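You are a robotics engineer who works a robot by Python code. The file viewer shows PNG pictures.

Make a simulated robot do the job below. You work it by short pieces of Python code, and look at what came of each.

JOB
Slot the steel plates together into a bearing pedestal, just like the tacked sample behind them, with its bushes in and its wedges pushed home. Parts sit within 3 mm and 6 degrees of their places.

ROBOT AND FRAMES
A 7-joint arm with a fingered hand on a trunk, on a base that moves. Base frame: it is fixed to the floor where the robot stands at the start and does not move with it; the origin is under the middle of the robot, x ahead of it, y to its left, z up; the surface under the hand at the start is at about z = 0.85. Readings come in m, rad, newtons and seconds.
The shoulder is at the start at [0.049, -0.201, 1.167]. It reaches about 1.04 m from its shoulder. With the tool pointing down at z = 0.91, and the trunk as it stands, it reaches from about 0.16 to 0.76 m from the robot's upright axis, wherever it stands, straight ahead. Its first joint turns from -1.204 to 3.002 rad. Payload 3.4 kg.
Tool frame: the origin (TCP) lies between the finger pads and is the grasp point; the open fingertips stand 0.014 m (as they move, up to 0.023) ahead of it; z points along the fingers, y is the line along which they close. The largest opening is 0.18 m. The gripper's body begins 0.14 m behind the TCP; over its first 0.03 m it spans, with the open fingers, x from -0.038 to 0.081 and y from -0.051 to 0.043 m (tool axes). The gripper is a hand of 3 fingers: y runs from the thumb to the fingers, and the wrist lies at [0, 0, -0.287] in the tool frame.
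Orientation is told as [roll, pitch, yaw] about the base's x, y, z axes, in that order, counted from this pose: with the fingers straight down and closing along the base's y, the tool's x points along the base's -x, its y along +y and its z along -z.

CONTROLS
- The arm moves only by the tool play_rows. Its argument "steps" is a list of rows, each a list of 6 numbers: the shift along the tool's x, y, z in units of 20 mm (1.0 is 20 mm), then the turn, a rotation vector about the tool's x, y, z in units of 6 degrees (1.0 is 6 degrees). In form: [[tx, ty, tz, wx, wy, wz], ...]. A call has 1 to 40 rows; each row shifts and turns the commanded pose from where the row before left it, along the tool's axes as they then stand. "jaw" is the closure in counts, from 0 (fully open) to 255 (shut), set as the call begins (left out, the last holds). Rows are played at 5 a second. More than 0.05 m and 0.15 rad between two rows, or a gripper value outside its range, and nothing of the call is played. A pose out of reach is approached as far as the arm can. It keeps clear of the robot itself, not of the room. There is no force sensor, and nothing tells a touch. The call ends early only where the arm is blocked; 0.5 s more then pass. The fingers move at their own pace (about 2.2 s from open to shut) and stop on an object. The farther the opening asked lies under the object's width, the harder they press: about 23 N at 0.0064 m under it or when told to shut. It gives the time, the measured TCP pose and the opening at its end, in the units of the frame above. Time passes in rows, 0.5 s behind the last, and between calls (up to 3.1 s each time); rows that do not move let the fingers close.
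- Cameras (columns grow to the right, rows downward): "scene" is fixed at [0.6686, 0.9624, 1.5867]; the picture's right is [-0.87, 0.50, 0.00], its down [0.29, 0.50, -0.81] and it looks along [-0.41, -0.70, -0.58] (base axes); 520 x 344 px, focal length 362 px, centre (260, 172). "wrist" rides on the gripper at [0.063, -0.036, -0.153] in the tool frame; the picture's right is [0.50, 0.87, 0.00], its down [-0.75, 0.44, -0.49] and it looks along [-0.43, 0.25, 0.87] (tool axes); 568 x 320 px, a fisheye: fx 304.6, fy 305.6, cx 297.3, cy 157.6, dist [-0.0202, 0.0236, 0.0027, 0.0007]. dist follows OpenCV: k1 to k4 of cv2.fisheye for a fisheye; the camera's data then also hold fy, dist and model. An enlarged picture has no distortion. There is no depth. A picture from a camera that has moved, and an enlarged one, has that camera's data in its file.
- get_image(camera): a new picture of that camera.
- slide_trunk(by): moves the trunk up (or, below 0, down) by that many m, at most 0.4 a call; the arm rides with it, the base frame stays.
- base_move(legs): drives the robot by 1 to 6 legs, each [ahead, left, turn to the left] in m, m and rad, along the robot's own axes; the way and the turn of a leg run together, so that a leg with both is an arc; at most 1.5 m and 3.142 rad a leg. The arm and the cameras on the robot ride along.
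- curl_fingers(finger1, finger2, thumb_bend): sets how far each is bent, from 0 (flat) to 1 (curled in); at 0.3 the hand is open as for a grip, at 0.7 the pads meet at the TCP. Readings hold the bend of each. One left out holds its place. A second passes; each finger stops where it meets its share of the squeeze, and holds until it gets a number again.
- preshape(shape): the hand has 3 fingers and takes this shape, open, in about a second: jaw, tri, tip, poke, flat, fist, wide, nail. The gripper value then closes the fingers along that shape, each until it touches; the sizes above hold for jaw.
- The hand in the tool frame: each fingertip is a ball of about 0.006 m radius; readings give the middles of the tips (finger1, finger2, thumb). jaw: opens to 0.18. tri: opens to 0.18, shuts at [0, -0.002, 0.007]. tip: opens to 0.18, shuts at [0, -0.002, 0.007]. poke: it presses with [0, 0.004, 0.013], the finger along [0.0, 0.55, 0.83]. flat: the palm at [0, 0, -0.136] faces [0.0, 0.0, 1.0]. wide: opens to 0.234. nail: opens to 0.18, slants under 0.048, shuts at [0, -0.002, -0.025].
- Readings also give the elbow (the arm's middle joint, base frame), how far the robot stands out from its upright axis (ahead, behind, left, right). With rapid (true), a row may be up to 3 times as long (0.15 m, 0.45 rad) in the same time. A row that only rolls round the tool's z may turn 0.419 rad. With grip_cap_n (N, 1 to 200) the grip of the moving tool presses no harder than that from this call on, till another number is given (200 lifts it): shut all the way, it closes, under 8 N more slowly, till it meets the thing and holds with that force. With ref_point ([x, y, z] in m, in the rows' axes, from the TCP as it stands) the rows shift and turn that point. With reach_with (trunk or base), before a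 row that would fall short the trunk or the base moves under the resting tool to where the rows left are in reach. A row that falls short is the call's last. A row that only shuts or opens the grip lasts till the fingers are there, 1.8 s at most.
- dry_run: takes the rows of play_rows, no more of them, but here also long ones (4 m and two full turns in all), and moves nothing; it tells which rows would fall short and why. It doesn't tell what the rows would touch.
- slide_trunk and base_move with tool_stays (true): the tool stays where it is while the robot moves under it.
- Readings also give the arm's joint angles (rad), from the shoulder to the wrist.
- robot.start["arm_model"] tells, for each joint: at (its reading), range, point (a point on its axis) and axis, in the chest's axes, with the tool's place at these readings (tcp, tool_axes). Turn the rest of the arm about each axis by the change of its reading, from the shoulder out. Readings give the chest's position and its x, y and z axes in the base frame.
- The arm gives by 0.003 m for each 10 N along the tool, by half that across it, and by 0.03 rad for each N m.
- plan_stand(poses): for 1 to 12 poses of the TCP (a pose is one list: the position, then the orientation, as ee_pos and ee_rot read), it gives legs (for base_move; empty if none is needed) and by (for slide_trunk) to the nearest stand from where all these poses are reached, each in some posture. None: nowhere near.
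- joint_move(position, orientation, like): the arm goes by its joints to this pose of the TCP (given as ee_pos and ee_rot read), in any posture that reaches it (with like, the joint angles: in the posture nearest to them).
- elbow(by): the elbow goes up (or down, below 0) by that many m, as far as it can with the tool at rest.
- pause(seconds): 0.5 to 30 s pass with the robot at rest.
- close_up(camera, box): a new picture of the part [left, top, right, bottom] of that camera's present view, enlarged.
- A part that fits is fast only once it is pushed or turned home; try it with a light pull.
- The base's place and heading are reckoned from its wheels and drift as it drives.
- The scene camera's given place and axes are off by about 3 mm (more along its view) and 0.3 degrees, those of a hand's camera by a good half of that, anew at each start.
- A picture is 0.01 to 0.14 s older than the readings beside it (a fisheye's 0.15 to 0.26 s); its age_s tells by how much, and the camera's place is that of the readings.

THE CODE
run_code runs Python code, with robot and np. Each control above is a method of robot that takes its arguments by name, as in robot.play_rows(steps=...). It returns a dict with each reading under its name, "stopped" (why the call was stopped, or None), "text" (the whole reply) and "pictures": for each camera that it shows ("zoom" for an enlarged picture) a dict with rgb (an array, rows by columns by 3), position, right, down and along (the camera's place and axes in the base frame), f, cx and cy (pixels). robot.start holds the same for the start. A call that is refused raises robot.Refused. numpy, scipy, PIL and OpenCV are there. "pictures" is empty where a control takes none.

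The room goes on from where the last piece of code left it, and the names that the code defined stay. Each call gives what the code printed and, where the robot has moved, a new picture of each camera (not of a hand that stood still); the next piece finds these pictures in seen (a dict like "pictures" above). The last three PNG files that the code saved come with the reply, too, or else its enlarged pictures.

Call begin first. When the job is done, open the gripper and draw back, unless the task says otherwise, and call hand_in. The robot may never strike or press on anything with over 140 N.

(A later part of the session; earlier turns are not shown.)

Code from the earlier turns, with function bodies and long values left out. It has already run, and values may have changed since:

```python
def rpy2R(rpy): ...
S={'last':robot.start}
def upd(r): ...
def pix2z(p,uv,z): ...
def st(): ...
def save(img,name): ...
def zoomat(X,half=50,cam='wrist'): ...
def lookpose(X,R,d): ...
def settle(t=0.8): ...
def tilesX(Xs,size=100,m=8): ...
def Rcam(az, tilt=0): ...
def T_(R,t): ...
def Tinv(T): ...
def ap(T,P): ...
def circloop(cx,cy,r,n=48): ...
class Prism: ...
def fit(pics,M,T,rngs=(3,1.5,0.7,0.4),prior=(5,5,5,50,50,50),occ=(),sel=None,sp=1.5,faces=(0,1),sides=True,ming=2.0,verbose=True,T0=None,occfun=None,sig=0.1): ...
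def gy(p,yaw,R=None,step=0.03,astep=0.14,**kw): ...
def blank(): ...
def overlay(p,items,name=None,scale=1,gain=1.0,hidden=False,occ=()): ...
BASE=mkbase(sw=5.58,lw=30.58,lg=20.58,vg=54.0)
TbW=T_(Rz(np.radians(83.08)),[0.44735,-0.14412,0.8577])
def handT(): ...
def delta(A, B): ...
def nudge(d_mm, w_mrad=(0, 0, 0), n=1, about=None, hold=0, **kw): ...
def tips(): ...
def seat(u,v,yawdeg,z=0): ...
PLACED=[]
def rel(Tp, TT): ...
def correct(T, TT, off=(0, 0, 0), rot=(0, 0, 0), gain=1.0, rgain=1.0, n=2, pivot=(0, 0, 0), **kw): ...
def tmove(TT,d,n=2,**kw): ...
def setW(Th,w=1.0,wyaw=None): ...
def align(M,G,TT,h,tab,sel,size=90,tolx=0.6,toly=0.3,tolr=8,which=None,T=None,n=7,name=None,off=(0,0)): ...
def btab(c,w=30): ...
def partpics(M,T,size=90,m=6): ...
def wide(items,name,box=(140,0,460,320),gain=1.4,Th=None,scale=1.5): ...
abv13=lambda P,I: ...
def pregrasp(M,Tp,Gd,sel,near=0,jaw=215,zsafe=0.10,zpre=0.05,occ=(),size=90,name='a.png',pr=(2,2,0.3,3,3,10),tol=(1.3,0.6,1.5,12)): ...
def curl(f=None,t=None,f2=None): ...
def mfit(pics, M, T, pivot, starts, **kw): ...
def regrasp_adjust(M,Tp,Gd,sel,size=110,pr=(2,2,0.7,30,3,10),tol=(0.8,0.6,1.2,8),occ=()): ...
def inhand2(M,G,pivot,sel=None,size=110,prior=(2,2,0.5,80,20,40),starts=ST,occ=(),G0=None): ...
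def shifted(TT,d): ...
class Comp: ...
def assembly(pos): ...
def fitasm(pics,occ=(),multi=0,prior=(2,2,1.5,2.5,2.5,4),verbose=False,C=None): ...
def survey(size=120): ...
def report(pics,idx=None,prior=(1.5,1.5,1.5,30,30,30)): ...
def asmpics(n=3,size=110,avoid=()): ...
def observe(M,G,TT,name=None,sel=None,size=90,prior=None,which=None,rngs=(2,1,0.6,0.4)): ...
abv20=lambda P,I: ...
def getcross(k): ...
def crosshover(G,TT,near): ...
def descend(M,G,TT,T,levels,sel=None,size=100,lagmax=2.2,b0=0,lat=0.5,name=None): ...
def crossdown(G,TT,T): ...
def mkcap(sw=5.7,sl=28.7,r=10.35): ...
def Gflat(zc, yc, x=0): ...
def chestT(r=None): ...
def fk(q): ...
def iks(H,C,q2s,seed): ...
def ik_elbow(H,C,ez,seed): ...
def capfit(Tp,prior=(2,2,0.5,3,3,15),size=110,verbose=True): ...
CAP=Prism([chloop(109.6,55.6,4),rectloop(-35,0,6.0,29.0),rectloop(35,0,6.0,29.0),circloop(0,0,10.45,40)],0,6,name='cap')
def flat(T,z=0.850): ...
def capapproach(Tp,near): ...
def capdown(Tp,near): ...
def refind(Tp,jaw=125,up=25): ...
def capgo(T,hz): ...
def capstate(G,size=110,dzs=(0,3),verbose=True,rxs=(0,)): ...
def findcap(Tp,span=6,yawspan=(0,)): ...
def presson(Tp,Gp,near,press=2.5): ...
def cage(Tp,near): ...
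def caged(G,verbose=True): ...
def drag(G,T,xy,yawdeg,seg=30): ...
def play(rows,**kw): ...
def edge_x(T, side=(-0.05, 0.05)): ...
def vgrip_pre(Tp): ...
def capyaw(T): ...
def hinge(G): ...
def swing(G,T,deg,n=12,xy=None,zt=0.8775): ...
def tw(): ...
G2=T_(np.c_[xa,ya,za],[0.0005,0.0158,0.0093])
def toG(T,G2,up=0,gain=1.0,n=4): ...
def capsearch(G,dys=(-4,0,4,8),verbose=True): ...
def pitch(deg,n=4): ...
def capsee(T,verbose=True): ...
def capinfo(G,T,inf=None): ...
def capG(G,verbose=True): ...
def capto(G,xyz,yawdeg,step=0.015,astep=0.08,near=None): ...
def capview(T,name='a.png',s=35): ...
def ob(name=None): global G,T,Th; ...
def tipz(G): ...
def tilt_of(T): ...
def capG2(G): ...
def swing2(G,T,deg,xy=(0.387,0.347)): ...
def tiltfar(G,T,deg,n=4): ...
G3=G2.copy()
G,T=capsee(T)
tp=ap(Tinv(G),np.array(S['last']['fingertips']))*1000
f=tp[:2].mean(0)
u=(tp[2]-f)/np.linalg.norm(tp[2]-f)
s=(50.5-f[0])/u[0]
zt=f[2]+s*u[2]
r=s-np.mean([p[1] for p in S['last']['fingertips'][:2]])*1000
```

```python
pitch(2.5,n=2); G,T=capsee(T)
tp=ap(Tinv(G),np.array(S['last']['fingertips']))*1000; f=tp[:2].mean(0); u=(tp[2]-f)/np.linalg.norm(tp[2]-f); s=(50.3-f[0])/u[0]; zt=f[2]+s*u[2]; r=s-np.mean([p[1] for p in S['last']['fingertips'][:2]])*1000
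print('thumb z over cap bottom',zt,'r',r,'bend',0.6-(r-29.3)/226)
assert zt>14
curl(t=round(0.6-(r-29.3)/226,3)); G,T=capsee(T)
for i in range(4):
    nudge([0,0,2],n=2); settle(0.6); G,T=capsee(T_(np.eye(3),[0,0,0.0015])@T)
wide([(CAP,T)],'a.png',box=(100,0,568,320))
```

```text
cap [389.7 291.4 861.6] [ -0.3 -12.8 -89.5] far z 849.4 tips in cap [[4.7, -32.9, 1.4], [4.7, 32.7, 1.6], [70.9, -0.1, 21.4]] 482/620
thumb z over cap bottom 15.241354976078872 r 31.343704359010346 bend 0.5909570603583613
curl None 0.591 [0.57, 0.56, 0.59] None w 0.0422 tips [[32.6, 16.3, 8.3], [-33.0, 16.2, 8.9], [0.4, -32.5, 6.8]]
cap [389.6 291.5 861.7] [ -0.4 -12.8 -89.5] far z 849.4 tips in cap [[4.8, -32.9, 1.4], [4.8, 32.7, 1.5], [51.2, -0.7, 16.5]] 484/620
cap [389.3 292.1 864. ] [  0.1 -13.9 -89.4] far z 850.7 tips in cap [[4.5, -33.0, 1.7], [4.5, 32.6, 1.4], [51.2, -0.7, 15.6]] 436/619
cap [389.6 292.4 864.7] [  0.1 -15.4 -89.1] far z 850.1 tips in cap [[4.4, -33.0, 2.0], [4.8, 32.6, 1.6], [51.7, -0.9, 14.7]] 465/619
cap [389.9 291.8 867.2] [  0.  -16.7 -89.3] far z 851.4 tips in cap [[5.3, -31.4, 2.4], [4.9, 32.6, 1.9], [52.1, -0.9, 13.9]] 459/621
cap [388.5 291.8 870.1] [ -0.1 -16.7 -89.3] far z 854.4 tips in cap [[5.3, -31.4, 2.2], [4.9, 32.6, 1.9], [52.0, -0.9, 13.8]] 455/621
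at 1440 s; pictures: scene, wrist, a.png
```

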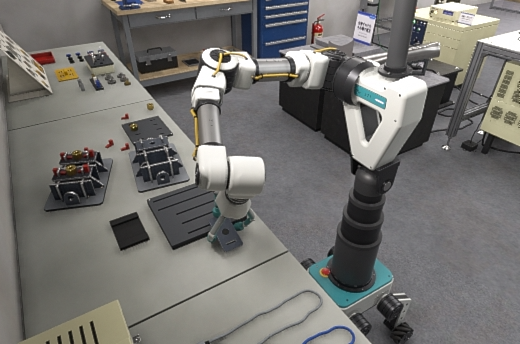

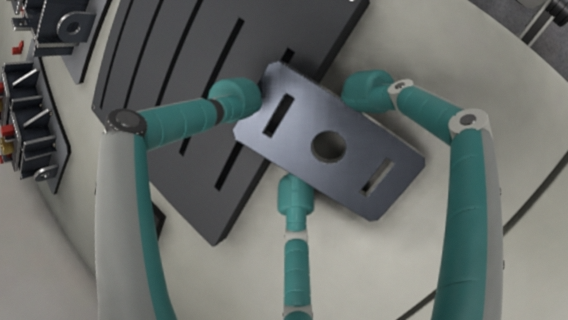

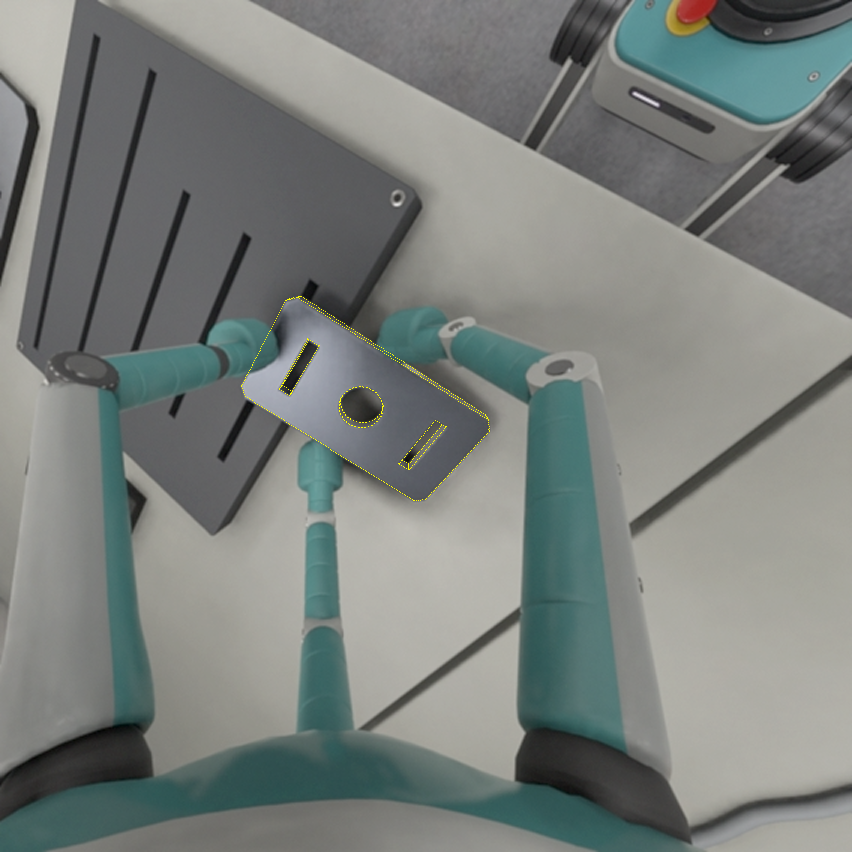

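```python
nudge([0,18,8],n=4); settle(0.5); G,T=capG(G)
d=delta(T,flat(T,T[2,3])); nudge([0,18,0],d[3:],n=8,about=T[:3,3]); settle(0.6); G,T=capG(G); st()
settle(5); G,T=capG(G)
nudge([0,0,40],n=6); settle(0.5); G,T=capG(G); S['yaw']=1.0
assert tipz(G)<3.6
G,T=capto(G,[0.41,0.15,0.95],-40)
assert tipz(G)<4.3
G,T=capto(G,[0.435,0.02,0.975],-6.92)
pics=tilesX(ap(TbW,[[a,b*0.08,c] for a in(0.0,0.125) for b in(-1,1) for c in (0,0.05)]),120,m=0)
Hr=pics[0]['Th'].copy(); Th,inf=fitasm(pics,[(CAP,Hr@G)],multi=3.5,verbose=True); print(np.round(delta(Hr,Th),1))
wide([(CAP,Th@G),(BASE,TbW)]+PLACED,'a.png',box=(200,0,500,200),Th=Th)
```

```text
cap [389.5 310.  877.3] [ -0.2 -16.4 -89.2] far z 861.8 tips in cap [[5.1, -31.4, 2.0], [4.7, 32.6, 1.7], [51.8, -0.9, 13.9]] 440/621
cap [389.5 326.8 877.4] [ -0.3  -0.2 -89.1] far z 877.1 tips in cap [[4.3, -32.5, 1.4], [4.4, 32.7, 1.7], [51.5, -1.0, 13.8]] 456/620
pos [0.3908, 0.3092, 0.8915] rot [-0.219, -0.004, 0.015] w 0.0422 t 1445.1 q [1.805, 0.267, -1.824, 1.484, -1.491, 1.576, 2.747]
cap [389.5 326.7 877.4] [ -0.3  -0.3 -89.1] far z 877.1 tips in cap [[4.3, -32.5, 1.5], [4.4, 32.7, 1.7], [51.5, -0.9, 13.7]] 454/620
cap [389.5 326.3 918. ] [ -0.   -0.9 -89.2] far z 917.1 tips in cap [[4.3, -32.5, 1.1], [4.4, 32.7, 1.1], [51.6, -0.8, 12.7]] 478/622
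pos [0.4261, 0.1393, 0.962] rot [-0.203, -0.006, 0.875] w 0.0422 t 1455.9 q [1.92, 0.752, -1.773, 1.735, -1.581, 1.541, 1.667]
[0.2014, -0.1319, 1.2678]
cap [410.  151.5 948.4] [ -0.1  -0.2 -40. ] far z 948.2 tips in cap [[4.8, -31.7, 2.6], [4.7, 32.7, 2.1], [52.0, -0.9, 13.6]] 419/620
pos [0.4559, 0.0181, 0.9879] rot [-0.197, -0.013, 1.446] w 0.0421 t 1459.5 q [1.909, 1.031, -1.723, 1.648, -1.557, 1.487, 0.738]
[0.125, -0.2052, 1.2545]
cap [434.9  20.7 973.8] [ 0.2 -0.3 -7.2] far z 973.5 tips in cap [[4.8, -31.9, 3.1], [4.6, 32.5, 2.7], [52.0, -1.0, 13.8]] 481/644
best start 0.0 0.0 358 / 435 / 1659
[-0.5  0.   0.7  0.9  0.5  1.2]
at 1460 s; pictures: scene, wrist, a.png
```

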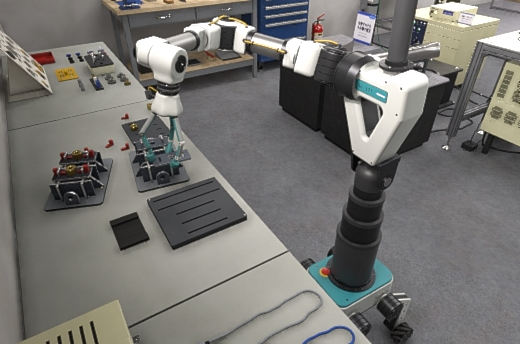

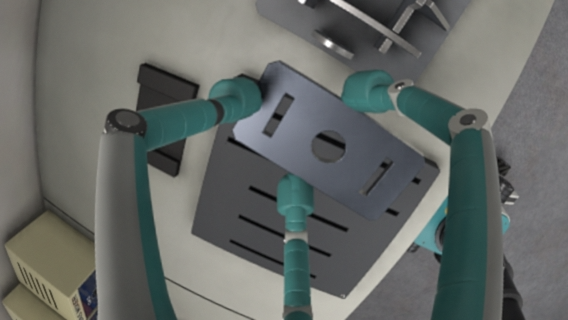

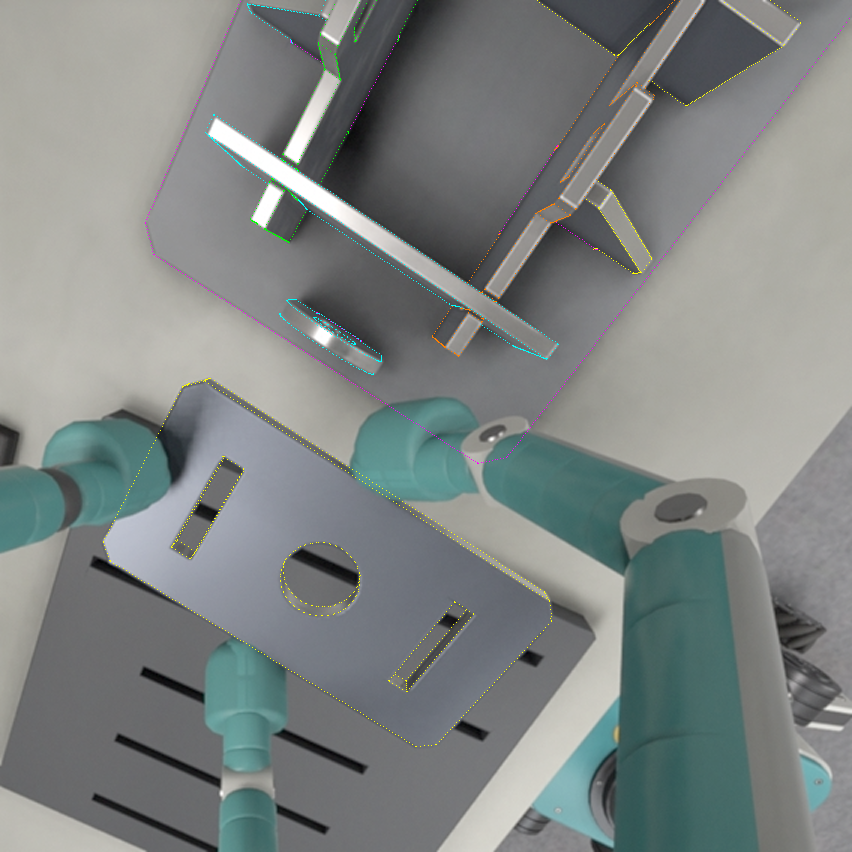

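```python
setW(Th); TT=seat(45,0,-90,60)
G,T=capto(G,TT[:3,3]+[0,0,0.038],-6.92,step=0.012)
S['G0']=G.copy(); S['pprior']=(1.5,1.5,0.6,20,20,20)
e=ob(); setW(Th)
correct(T,TT,(0,0,29.5),n=3); e=ob()
G,T=align(CAP,G,TT,26.3,0,None,size=120,tolx=0.35,toly=0.7,tolr=8,T=T,n=4); capinfo(G,T); capview(T)
```

```text
W corr [-0.5  0.   0.7  0.9  0.5  1.2]
pos [0.4742, -0.1024, 0.97] rot [-0.194, -0.005, 1.447] w 0.0421 t 1462.8 q [1.869, 1.161, -1.693, 1.47, -1.573, 1.484, 0.433]
[0.0889, -0.2299, 1.2264]
cap [ 451.6 -100.1  956.8] [ 0.4 -0.4 -7.2] far z 956.3 tips in cap [[4.8, -31.7, 2.7], [4.5, 32.7, 1.7], [52.0, -0.7, 12.7]] 422/643
err [-0.92 -0.51 39.43] [  8. -10.  -4.] slip [-0.01  0.    0.01] [ 1. -2. -1.] nb 978 / 1265 np 678 / 1034 0.08 dW [0.2 0.3 0.7]
cap [451.8 -99.8 957.4] [ 0.4 -0.6 -7.2] far z 956.9 tips in cap [[4.8, -31.7, 2.7], [4.5, 32.7, 1.6], [52.0, -0.6, 12.6]] 
W corr [ 0.2  0.3  0.7  0.7 -0.7  0.7]
err [ 0.63  0.09 29.54] [-6. 19.  7.] slip [ 0.35 -0.04 -0.22] [-10.  21.   5.] nb 940 / 1223 np 662 / 996 0.08 dW [-0.2 -0.9  1.4]
cap [453.4 -99.4 947.5] [-0.4  1.1 -6.5] far z 948.6 tips in cap [[4.3, -31.7, 2.7], [4.3, 32.7, 2.3], [51.4, -1.0, 13.9]] 
err [-0.56  0.22 27.11] [-11.  13.  -2.] slip [ 0.01 -0.05  0.16] [-2. -2. -0.] nb 1004 / 1274 np 618 / 997 0.08 dW [-0.3  0.   0.5]
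err [-0.3   0.32 26.81] [ 1. -3. -1.] slip [ 0.   -0.01 -0.01] [ 0. -0.  0.] nb 990 / 1240 np 623 / 997 0.08 dW [-0.5 -0.   0.8]
cap [452.5 -99.1 944.8] [ 0.1 -0.2 -7. ] far z 944.6 tips in cap [[4.3, -31.7, 2.5], [4.2, 32.7, 2.2], [51.4, -0.9, 13.6]]
at 1467 s; pictures: scene, wrist, a.png
```

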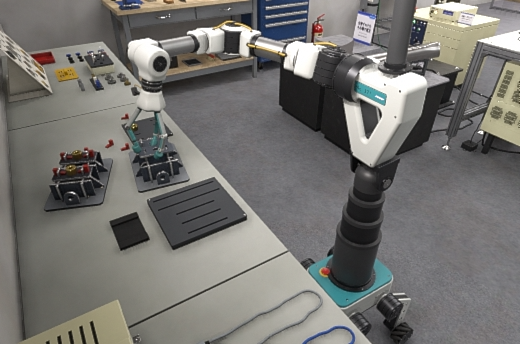

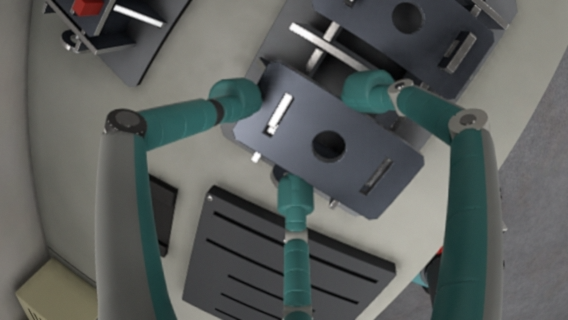

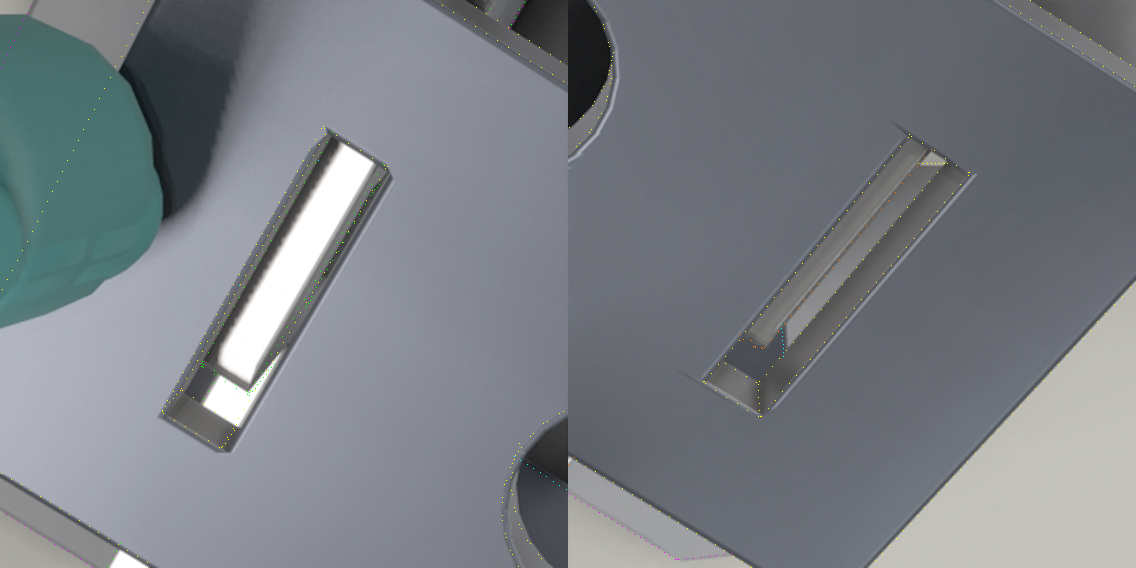

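```python
e=rel(T,TT); lag=0
while e[2]>20.5:
    z0_=e[2]; dz=1.5
    tmove(TT,[np.clip(-0.6*e[0],-.5,.5),np.clip(-0.5*e[1],-.4,.4),-dz]); e=ob()
    lag=max(0,0.7*lag+dz-(z0_-e[2]))
    if lag>1.8 or np.abs(e[3:]).max()>45: print('stop',lag); break
capview(T)
```

```text
err [-0.49  0.28 24.75] [  5. -11.  -2.] slip [-0.33  0.1  -0.42] [ 3. -7. -2.] nb 978 / 1241 np 676 / 1035 0.09 dW [-0.1 -0.2  0.6]
cap [452.3 -99.1 942.8] [ 0.3 -0.6 -7.1] far z 942.1 tips in cap [[4.7, -31.8, 2.9], [4.5, 32.6, 2.5], [51.9, -0.9, 13.7]] 
err [-0.42 -0.53 21.65] [  6. -21.  -4.] slip [-0.36  0.1  -0.45] [ 1. -9. -1.] nb 1009 / 1293 np 687 / 994 0.08 dW [ 0.3 -0.   1. ]
cap [452.3 -99.9 939.6] [ 0.4 -1.2 -7.2] far z 938.5 tips in cap [[5.1, -31.9, 3.4], [4.9, 32.5, 2.8], [52.3, -0.9, 13.7]] 
err [-0.24 -0.11 20.48] [  4. -18.  -1.] slip [ 0.05 -0.1   0.06] [-1.  3.  3.] nb 1080 / 1330 np 629 / 992 0.07 dW [ 0.1 -0.7  0.5]
cap [452.5 -99.5 938.5] [ 0.2 -1.  -7. ] far z 937.5 tips in cap [[4.2, -32.7, 3.7], [4.9, 32.6, 2.8], [52.2, -1.0, 13.8]]
at 1471 s; pictures: scene, wrist, a.png
```

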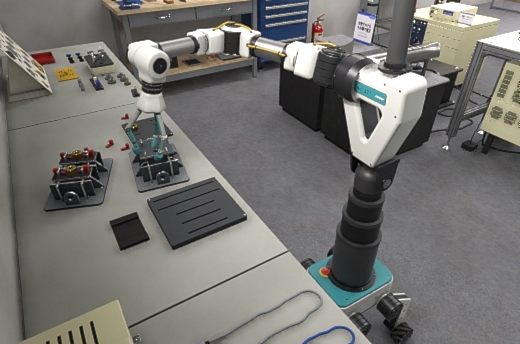

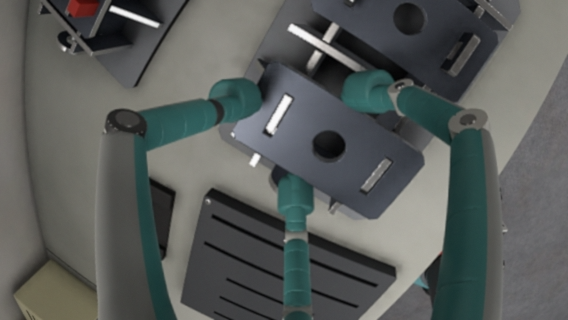

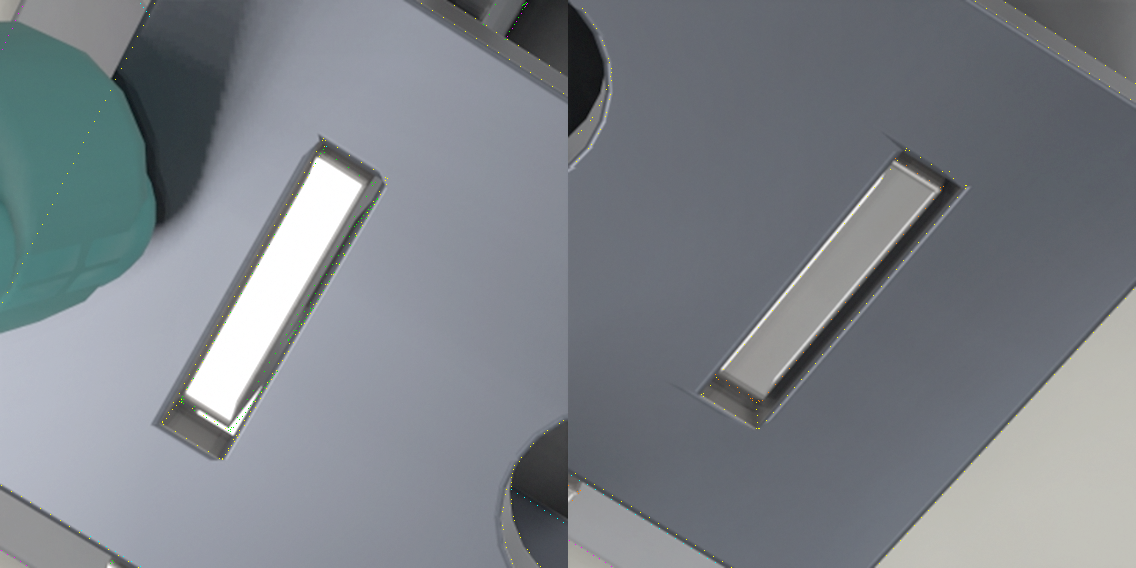

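```python
lag=0; ok=True
while e[2]>5.0:
    z0_=e[2]; dz=min(3.0,e[2]-4.2)
    tmove(TT,[np.clip(-0.4*e[0],-.3,.3),np.clip(-0.4*e[1],-.4,.4),-dz]); e=ob()
    lag=max(0,0.7*lag+dz-(z0_-e[2]))
    if lag>2.2 or np.abs(e[3:]).max()>55: print('stop',lag); ok=False; break
if ok:
    curl(0.537,0.58); settle(0.6)
    nudge([0,0,12],n=3); settle(0.5)
    nudge([0,0,30],n=4); settle(0.6); curl(0.45,0.45)
    PLACED.append((CAP,TT.copy()))
    Th,pics=survey(); report(pics,[11,12],prior=(1.5,1.5,3,50,50,30)); wide([(BASE,TbW)]+PLACED,'a.png',Th=Th)
else: capview(T,s=45)
```

```text
err [-0.13 -0.65 18.32] [ 23. -26.  -7.] slip [0.05 0.15 0.32] [16. -9. -5.] nb 1055 / 1339 np 678 / 978 0.08 dW [0.9 0.2 1.9]
cap [ 452.6 -100.1  936.3] [ 1.3 -1.5 -7.3] far z 934.9 tips in cap [[5.0, -32.2, 3.3], [4.7, 32.5, 1.9], [52.3, -0.7, 13.0]] 
err [-0.05  0.04 15.23] [ 22. -30.  -4.] slip [-0.09 -0.09 -0.04] [-1. -3.  2.] nb 1082 / 1327 np 637 / 905 0.08 dW [-0.1 -0.3  1.2]
cap [452.7 -99.4 933.2] [ 1.2 -1.7 -7.2] far z 931.6 tips in cap [[5.4, -31.9, 3.3], [4.9, 32.6, 2.0], [52.4, -0.7, 12.9]] 
err [ 0.06  0.06 13.54] [ 17. -29.  -5.] slip [ 0.08 -0.35  0.05] [-3.  1.  0.] nb 1080 / 1368 np 618 / 889 0.08 dW [ 0.6 -0.3  1.6]
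cap [452.8 -99.4 931.5] [ 1.  -1.7 -7.2] far z 930.0 tips in cap [[5.4, -31.5, 3.1], [4.8, 32.9, 2.1], [52.3, -0.4, 12.9]] 
err [ 0.75 -0.17 10.36] [ 13. -34.  -3.] slip [ 0.32 -0.23  0.55] [-6. -5.  1.] nb 1183 / 1410 np 553 / 904 0.08 dW [-0.7 -0.5  1.3]
cap [453.5 -99.7 928.4] [ 0.8 -2.  -7.1] far z 926.5 tips in cap [[5.0, -31.3, 2.4], [4.5, 33.2, 1.7], [52.1, -0.3, 12.1]] 
err [ 0.53 -0.13  6.97] [ -2. -17.   2.] slip [ 0.06 -0.02 -0.8 ] [-14.  17.   5.] nb 1189 / 1434 np 568 / 888 0.08 dW [-0.2  0.5  1.2]
cap [453.3 -99.6 925. ] [-0.1 -1.  -6.8] far z 924.1 tips in cap [[4.7, -31.4, 2.8], [4.6, 33.1, 3.0], [51.8, -0.7, 13.7]] 
err [-0.03 -0.2   3.95] [ -3. -24.   1.] slip [-0.02  0.14 -0.14] [-2. -8. -2.] nb 1200 / 1449 np 562 / 847 0.07 dW [1.  0.5 1.1]
cap [452.7 -99.6 922. ] [-0.2 -1.4 -6.9] far z 920.6 tips in cap [[4.8, -31.5, 2.9], [4.6, 33.0, 3.2], [51.9, -0.8, 13.5]] 
curl 0.537 0.58 [0.53, 0.53, 0.57] None w 0.0535 tips [[39.1, 20.6, 7.3], [-39.2, 22.4, 8.0], [-0.3, -35.4, 6.8]]
curl 0.45 0.45 [0.45, 0.45, 0.45] None w 0.0934 tips [[54.1, 30.7, 7.0], [-53.7, 30.4, 6.7], [0.0, -63.0, 6.3]]
best start 0 0 2147 / 2407 / 3254
dW [ 0.2  0.3  0.8 -0.  -2.8 -2.9]
11 cap [-0.04  0.11  0.2 ] [  1. -12.  -0.] 329 / 621
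12 cap [-0.34 -0.23  0.39] [-5.  8.  5.] 402 / 592
at 1487 s; pictures: scene, wrist, a.png
```

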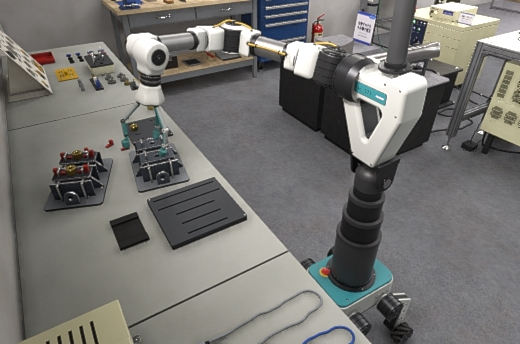

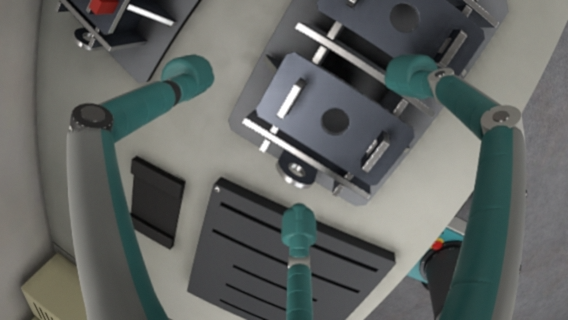

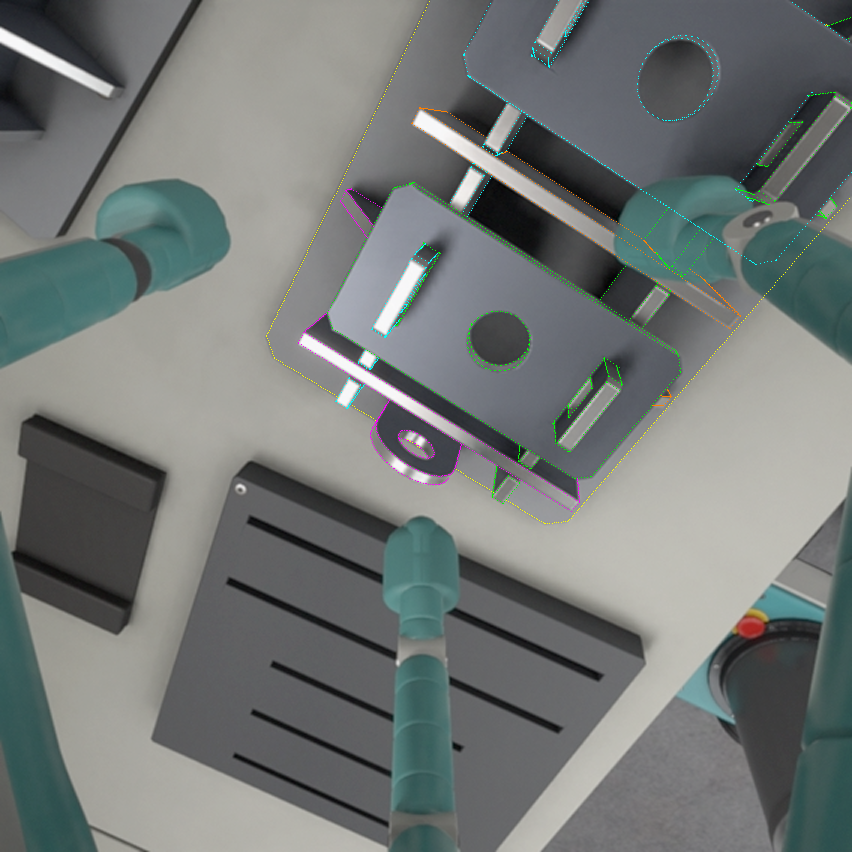

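```python
setW(Th,0.5)
gy([0.44,-0.02,1.04],83,rpy2R([0,0,np.radians(83)]),jaw=120); settle(0.5); st()
r=upd(robot.base_move(legs=[[0,-0.32,0],[0.09,0,0]])); print(r['stopped'],r['text'][-420:]); settle(0.8); st()
gy([0.45,-0.15,1.02],83,rpy2R([0,0,np.radians(83)])); settle(0.8); st(); print(S['last']['elbow'])
wide([(BASE,TbW)]+PLACED,'a.png')
```

```text
W corr [ 0.2  0.3  0.8 -0.  -2.8 -2.9]
pos [0.4385, -0.0199, 1.0421] rot [0.002, -0.001, 1.452] w 0.095 t 1488.6 q [1.941, 0.991, -1.658, 1.422, -1.436, 1.758, 0.559]
None .0467, 0.0273, 0.0069], [-0.0002, -0.0539, 0.0066]]
joint angles: [1.943, 0.984, -1.658, 1.428, -1.436, 1.759, 0.569]
elbow: [0.2346, -0.5045, 1.2643]
trunk travel left (down, up): [-0.303, 0.239]
robot x, y, heading: [-0.0433, -0.0068, 0.01]
stands out: [0.661, 0.281, 0.252, 0.582]
chest position: [-0.0172, -0.0121, 1.1953]
chest axes: [[0.9973, 0.0112, -0.0725], [-0.0108, 0.9999, 0.0066], [0.0726, -0.0058, 0.9973]]
pos [0.5347, -0.3304, 1.0426] rot [0.0, -0.004, 1.459] w 0.0951 t 1493.2 q [1.941, 0.986, -1.656, 1.428, -1.436, 1.758, 0.569]
pos [0.4511, -0.1491, 1.0199] rot [-0.001, 0.003, 1.449] w 0.0951 t 1496.0 q [1.857, 0.808, -1.597, 1.787, -1.398, 1.674, 1.117]
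[0.2858, -0.4584, 1.2706]
at 1496 s; pictures: scene, wrist, a.png
```

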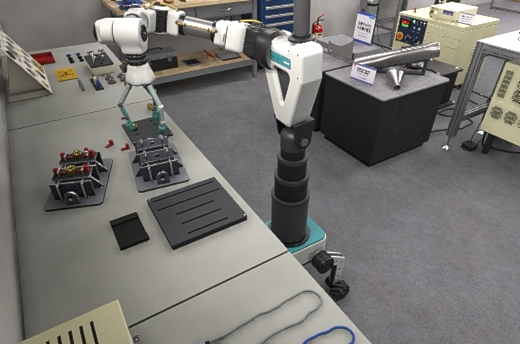

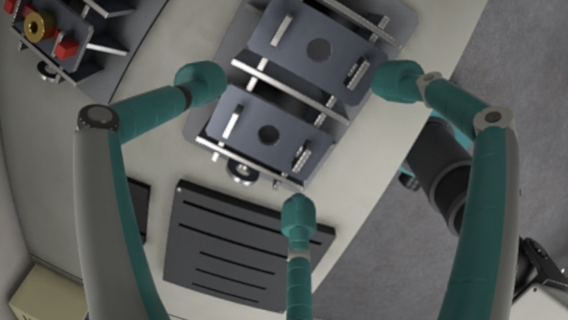

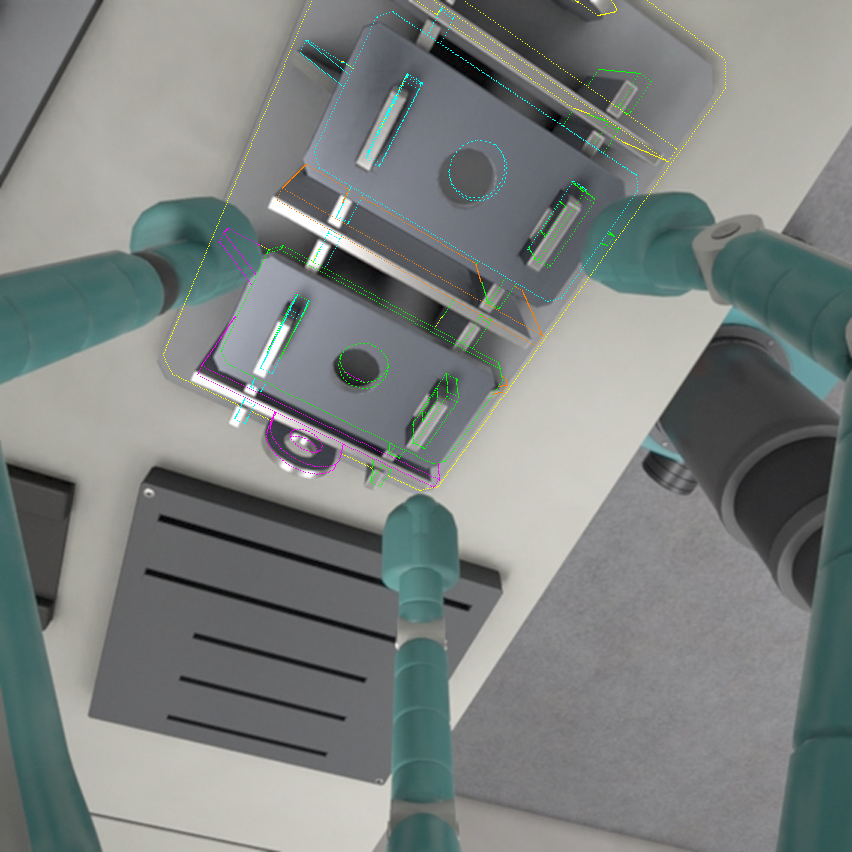

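```python
pics=tilesX(ap(TbW,[[a*0.125,b*0.08,c] for a in(-1,1) for b in(-1,1) for c in (0,0.05)]),120,m=0)
Hr=pics[0]['Th'].copy(); Th,inf=fitasm(pics,multi=7,prior=(4,4,1.5,2.5,2.5,20),verbose=True); print(np.round(delta(Hr,Th),1))
Th,inf=fitasm(pics,prior=(4,4,1.5,2.5,2.5,20),verbose=True); print(np.round(delta(Hr,Th),1))
wide([(BASE,TbW)]+PLACED,'a.png',Th=Th,box=(170,0,430,260))
```

```text
best start 0.0 3.5 1346 / 1610 / 1946
[-2.9 -3.7  1.  -2.5 -2.2 -3.9]
best start 0 0 2425 / 2881 / 3483
[-3.  -3.6  1.1 -3.7 -2.8 -3.6]
at 1496 s; pictures: a.png
```

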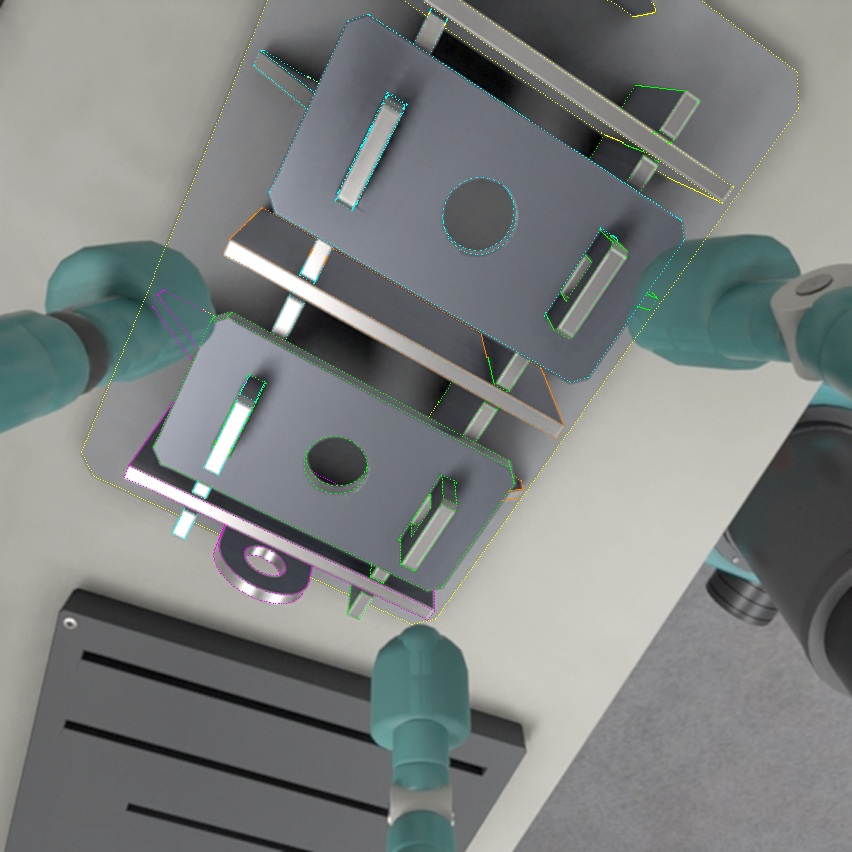

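```python
setW(Th)
def look(X,az,tilt,d,**kw):
    R=Rcam(az,tilt); p=lookpose(ap(Tinv(S['W']),np.array(X,float)),R,d); print('tcp',np.round(p,3))
    gy(p,az-30,R,**kw); settle(0.7)
look([0.335,-0.615,0.865],270,20,0.27,jaw=0); st(); print(S['last']['elbow'])
B1=[zoomat([0.335,-0.615,0.865],40)]; save(B1[0]['rgb'],'a.png'); wide([],'b.png')
```

```text
W corr [-3.  -3.6  1.1 -3.7 -2.8 -3.6]
tcp [ 0.343 -0.527  0.922]
pos [0.3418, -0.5291, 0.9227] rot [0.173, -0.3, -2.116] w 0.1799 t 1501.5 q [1.649, 1.602, -1.525, 1.988, -1.876, 1.754, -2.265]
[0.0265, -0.5919, 1.1978]
at 1501 s; pictures: scene, wrist, a.png, b.png
```

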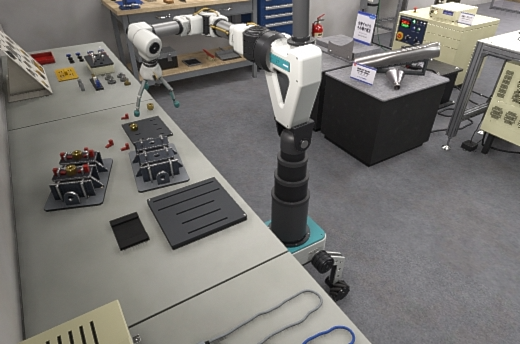

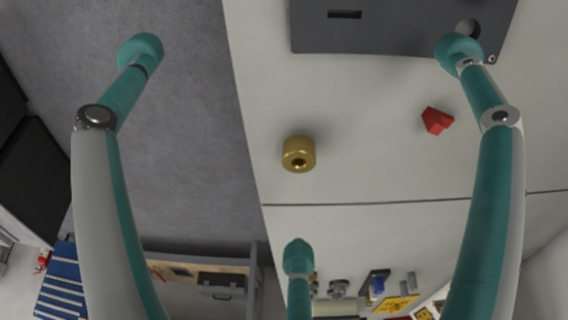

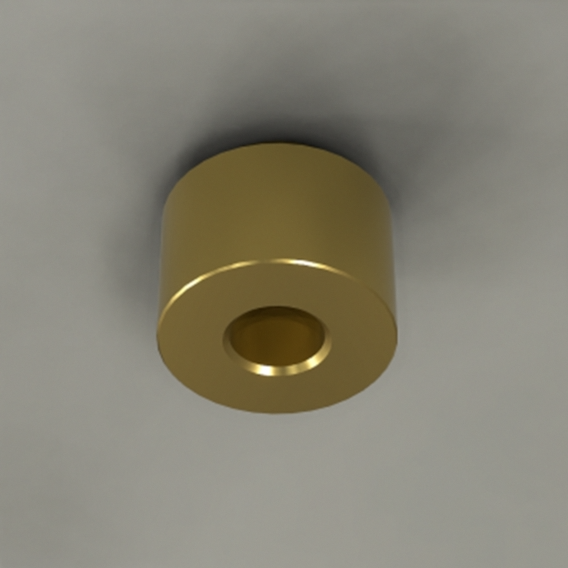

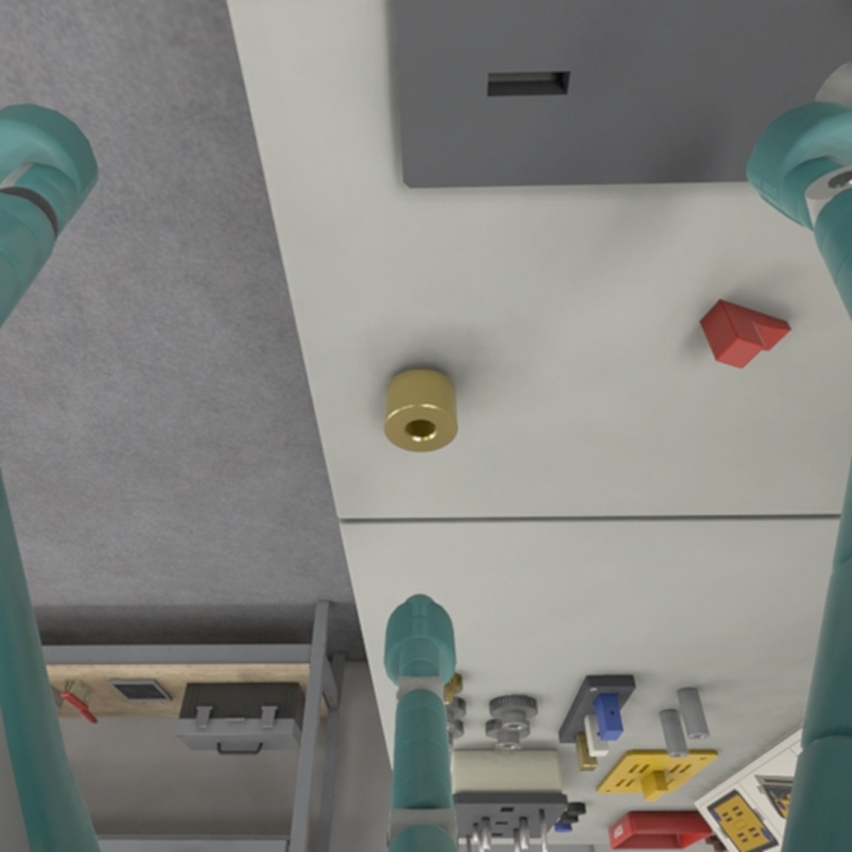

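```python
look([0.335,-0.615,0.86],270,42,0.30); st(); print(S['last']['elbow'])
B1.append(zoomat([0.335,-0.615,0.865],30)); overlay(B1[1],[],'a.png',1.3,1.6); wide([],'b.png')
```

```text
tcp [ 0.343 -0.483  0.891]
pos [0.3437, -0.4843, 0.8951] rot [0.472, -0.589, -2.273] w 0.1795 t 1503.3 q [1.545, 1.328, -1.6, 2.183, -2.194, 2.018, -1.815]
[0.1296, -0.5692, 1.177]
at 1503 s; pictures: scene, wrist, a.png, b.png
```

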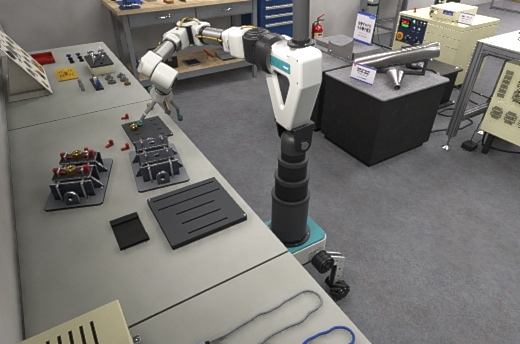

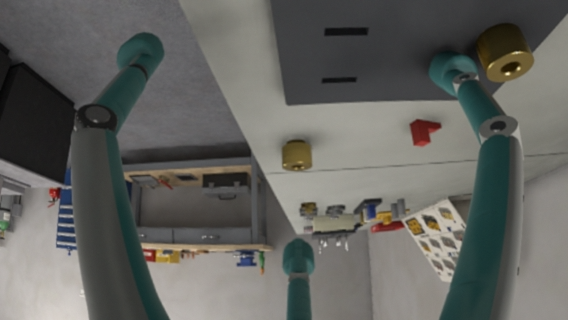

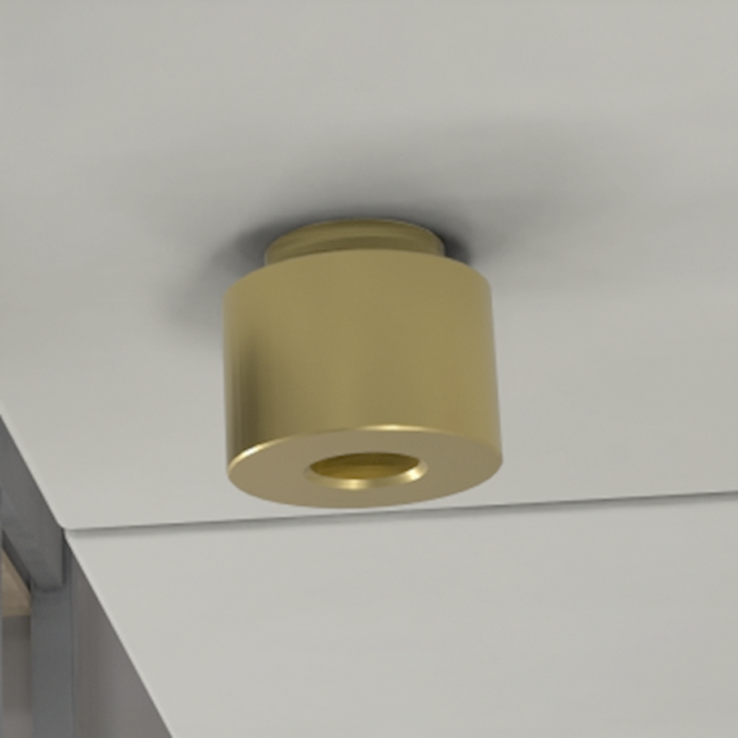

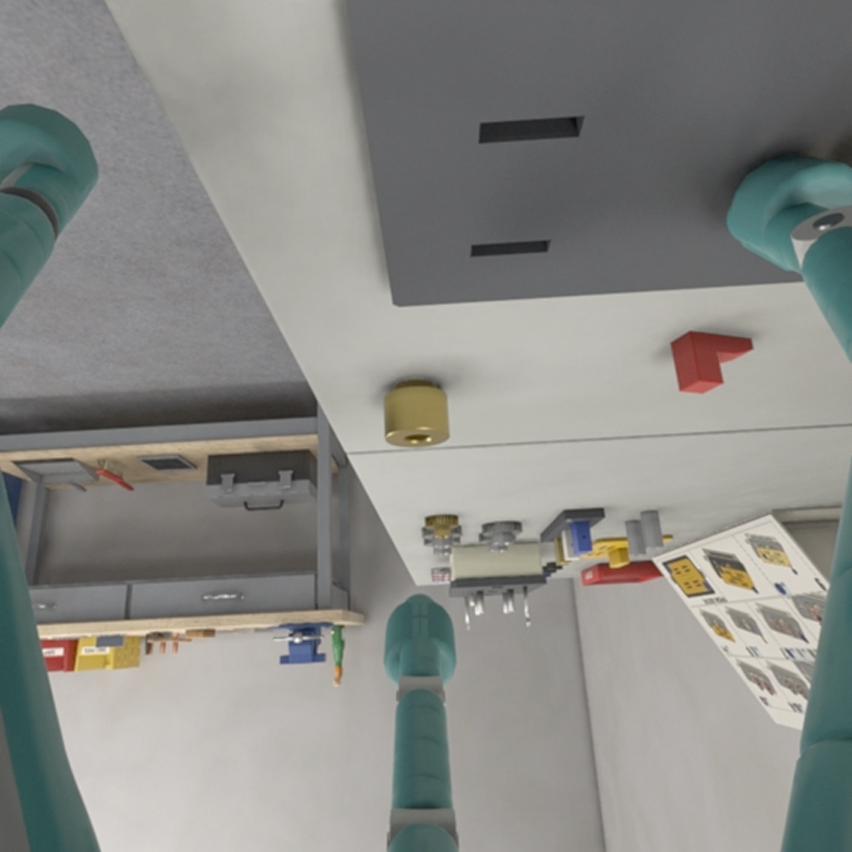

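```python
print(np.round(ap(handT(),np.array(S['last']['fingertips']))*1000,1))
B0=[zoomat([0.453,-0.4405,0.87],40)]
nudge([0,0,60],n=4); settle(0.6); st(); wide([],'b.png',box=(248,0,568,320))
```

```text
[[ 421.6 -466.3  867.7]
 [ 332.2 -564.5  954.6]
 [ 256.6 -455.8  853.5]]
pos [0.3446, -0.484, 0.949] rot [0.431, -0.622, -2.235] w 0.1797 t 1505.4 q [1.85, 1.306, -1.847, 2.161, -2.079, 2.032, -1.861]
at 1505 s; pictures: scene, wrist, b.png
```

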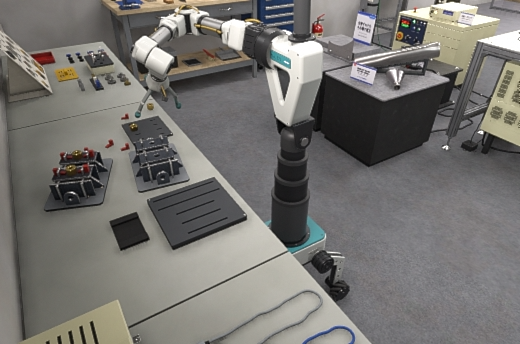

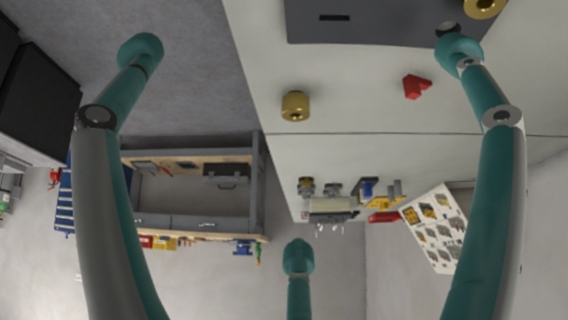

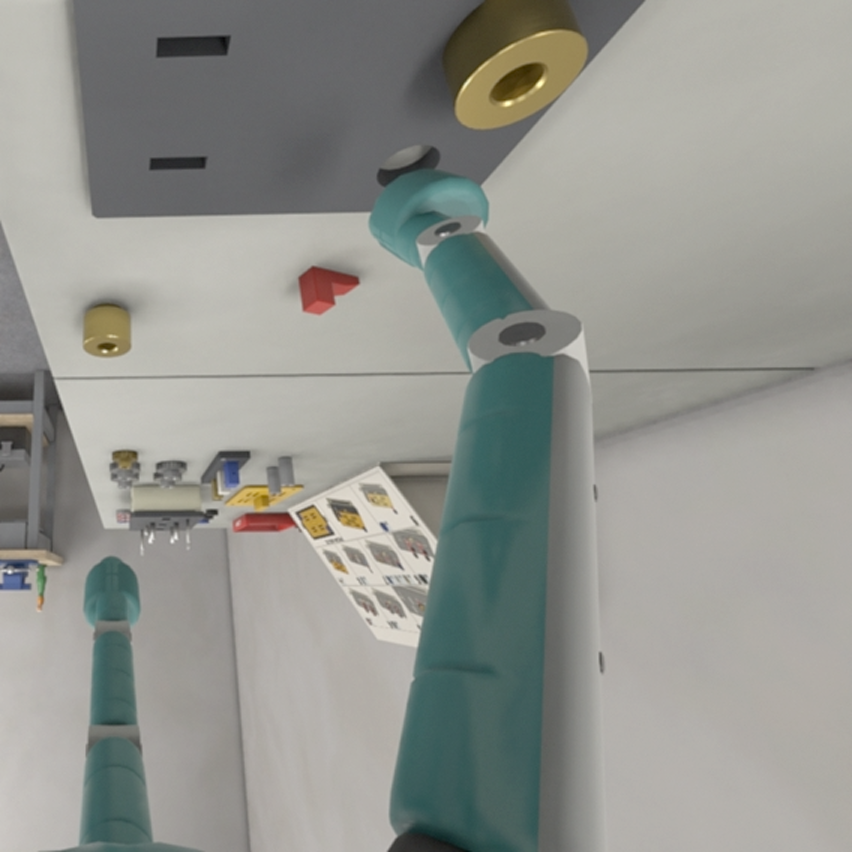

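```python
class Bush:
    # local z=0: underside of the collar
    def __init__(s,R=15,H=20,rs=10,hs=6,rb=6.3):
        s.R,s.H,s.rs,s.hs,s.rb=R,H,rs,hs,rb; s.name='bush'; s.vert=False; s.eyes=[]
        s.col=Prism([circloop(0,0,R,64)],0,H); s.sp=Prism([circloop(0,0,rs,48)],-hs,0.2)
    def abc(s,P): return np.array(P)*1000
    def samples(s,sp=1.0,faces=(0,1),sides=True,end=0.6):
        P=[];D=[];I=[]
        for k,(r,z) in enumerate([(s.R-0.15,s.H-0.15),(s.R-0.15,0.15),(s.rs-0.3,-s.hs+0.3),(s.rb,s.H)]):
            for t in np.linspace(0,2*np.pi,int(2*np.pi*r/sp),endpoint=False):
                P.append([r*np.cos(t),r*np.sin(t),z]); D.append([-np.sin(t),np.cos(t),0]); I.append((k,0,0))
        for E in s.eyes:
            a=np.arctan2(E[1],E[0]); L=np.hypot(E[0],E[1])*1000
            for k,(r,z0,z1) in enumerate([(s.R,1,s.H-1),(s.rs,-s.hs+1.2,-0.3)]):
                b=np.arccos(min(1,r/L))
                for sg in (-1,1):
                    for z in np.arange(z0,z1,sp): P.append([r*np.cos(a+sg*b),r*np.sin(a+sg*b),z]); D.append([0,0,1]); I.append((4+k,0,2))
        return np.array(P)/1000,np.array(D,float),np.array(I)
    def blocks(s,T,X,O): return s.col.blocks(T,X,O)|s.sp.blocks(T,X,O)
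def bfit(pics,M,T,**kw):
    if isinstance(pics,dict): pics=[pics]
    M.eyes=[ap(Tinv(T),np.array(pics[0]['position']))]
    return fit(pics,M,T,**kw)
for z,uv in ((B1[0],(277,338)),(B1[1],(365/1.3,466/1.3))):
    print(np.round(pix2z(z,np.array([uv],float),0.876)*1000,1), np.round(z['position'],3))
def res_by(inf): return {int(k):(round(float(np.median(inf['res'][inf['I'][:,0]==k])),2),int((np.abs(inf['res'][inf['I'][:,0]==k])<0.2).sum()),int((inf['I'][:,0]==k).sum())) for k in np.unique(inf['I'][:,0])}
c=pix2z(B1[0],np.array([[277.,338]]),0.876)[0]
out=[]
for R in (14,15,16):
  for H in (18,19,20,21,22):
    M=Bush(R,H); sc_=0; zs=[]
    for z,uv in ((B1[0],(277,338)),(B1[1],(365/1.3,466/1.3))):
        c=pix2z(z,np.array([uv],float),0.856+H/1000)[0]
        Tb,inf=bfit(z,M,T_(np.eye(3),[c[0],c[1],0.856]),prior=(10,10,10,2,2,2),rngs=(2,1.2,0.6,0.4),sp=0.7,verbose=False,sel=lambda P,I:np.isin(I[:,0],(0,1,4)))
        sc_+=inf['n']; zs.append(np.round(Tb[:3,3]*1000,1))
    out.append((sc_,R,H,zs))
for o in sorted(out,key=lambda o:-o[0])[:6]: print(o)
```

```text
[[ 334.7 -613.7  876. ]] [ 0.334 -0.413  1.043]
[[ 334.2 -616.3  876. ]] [ 0.335 -0.33   0.961]
(406, 16, 21, [array([ 334.6, -627.4,  843.9]), array([ 334.1, -634.6,  849.8])])
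(398, 14, 19, [array([ 334.6, -602.8,  866.6]), array([ 334.2, -598.7,  862.8])])
(353, 15, 20, [array([ 334.6, -615.1,  855.3]), array([ 334.2, -616.7,  856.3])])
(318, 14, 22, [array([ 334.6, -603.7,  863. ]), array([ 334.2, -598.9,  859.8])])
(315, 15, 21, [array([ 334.7, -617.5,  852.5]), array([ 334.2, -618.1,  855.1])])
(309, 14, 21, [array([ 334.6, -603.7,  863.9]), array([ 334.2, -599.2,  860.7])])
at 1505 s; pictures: none, as the robot has not moved
```

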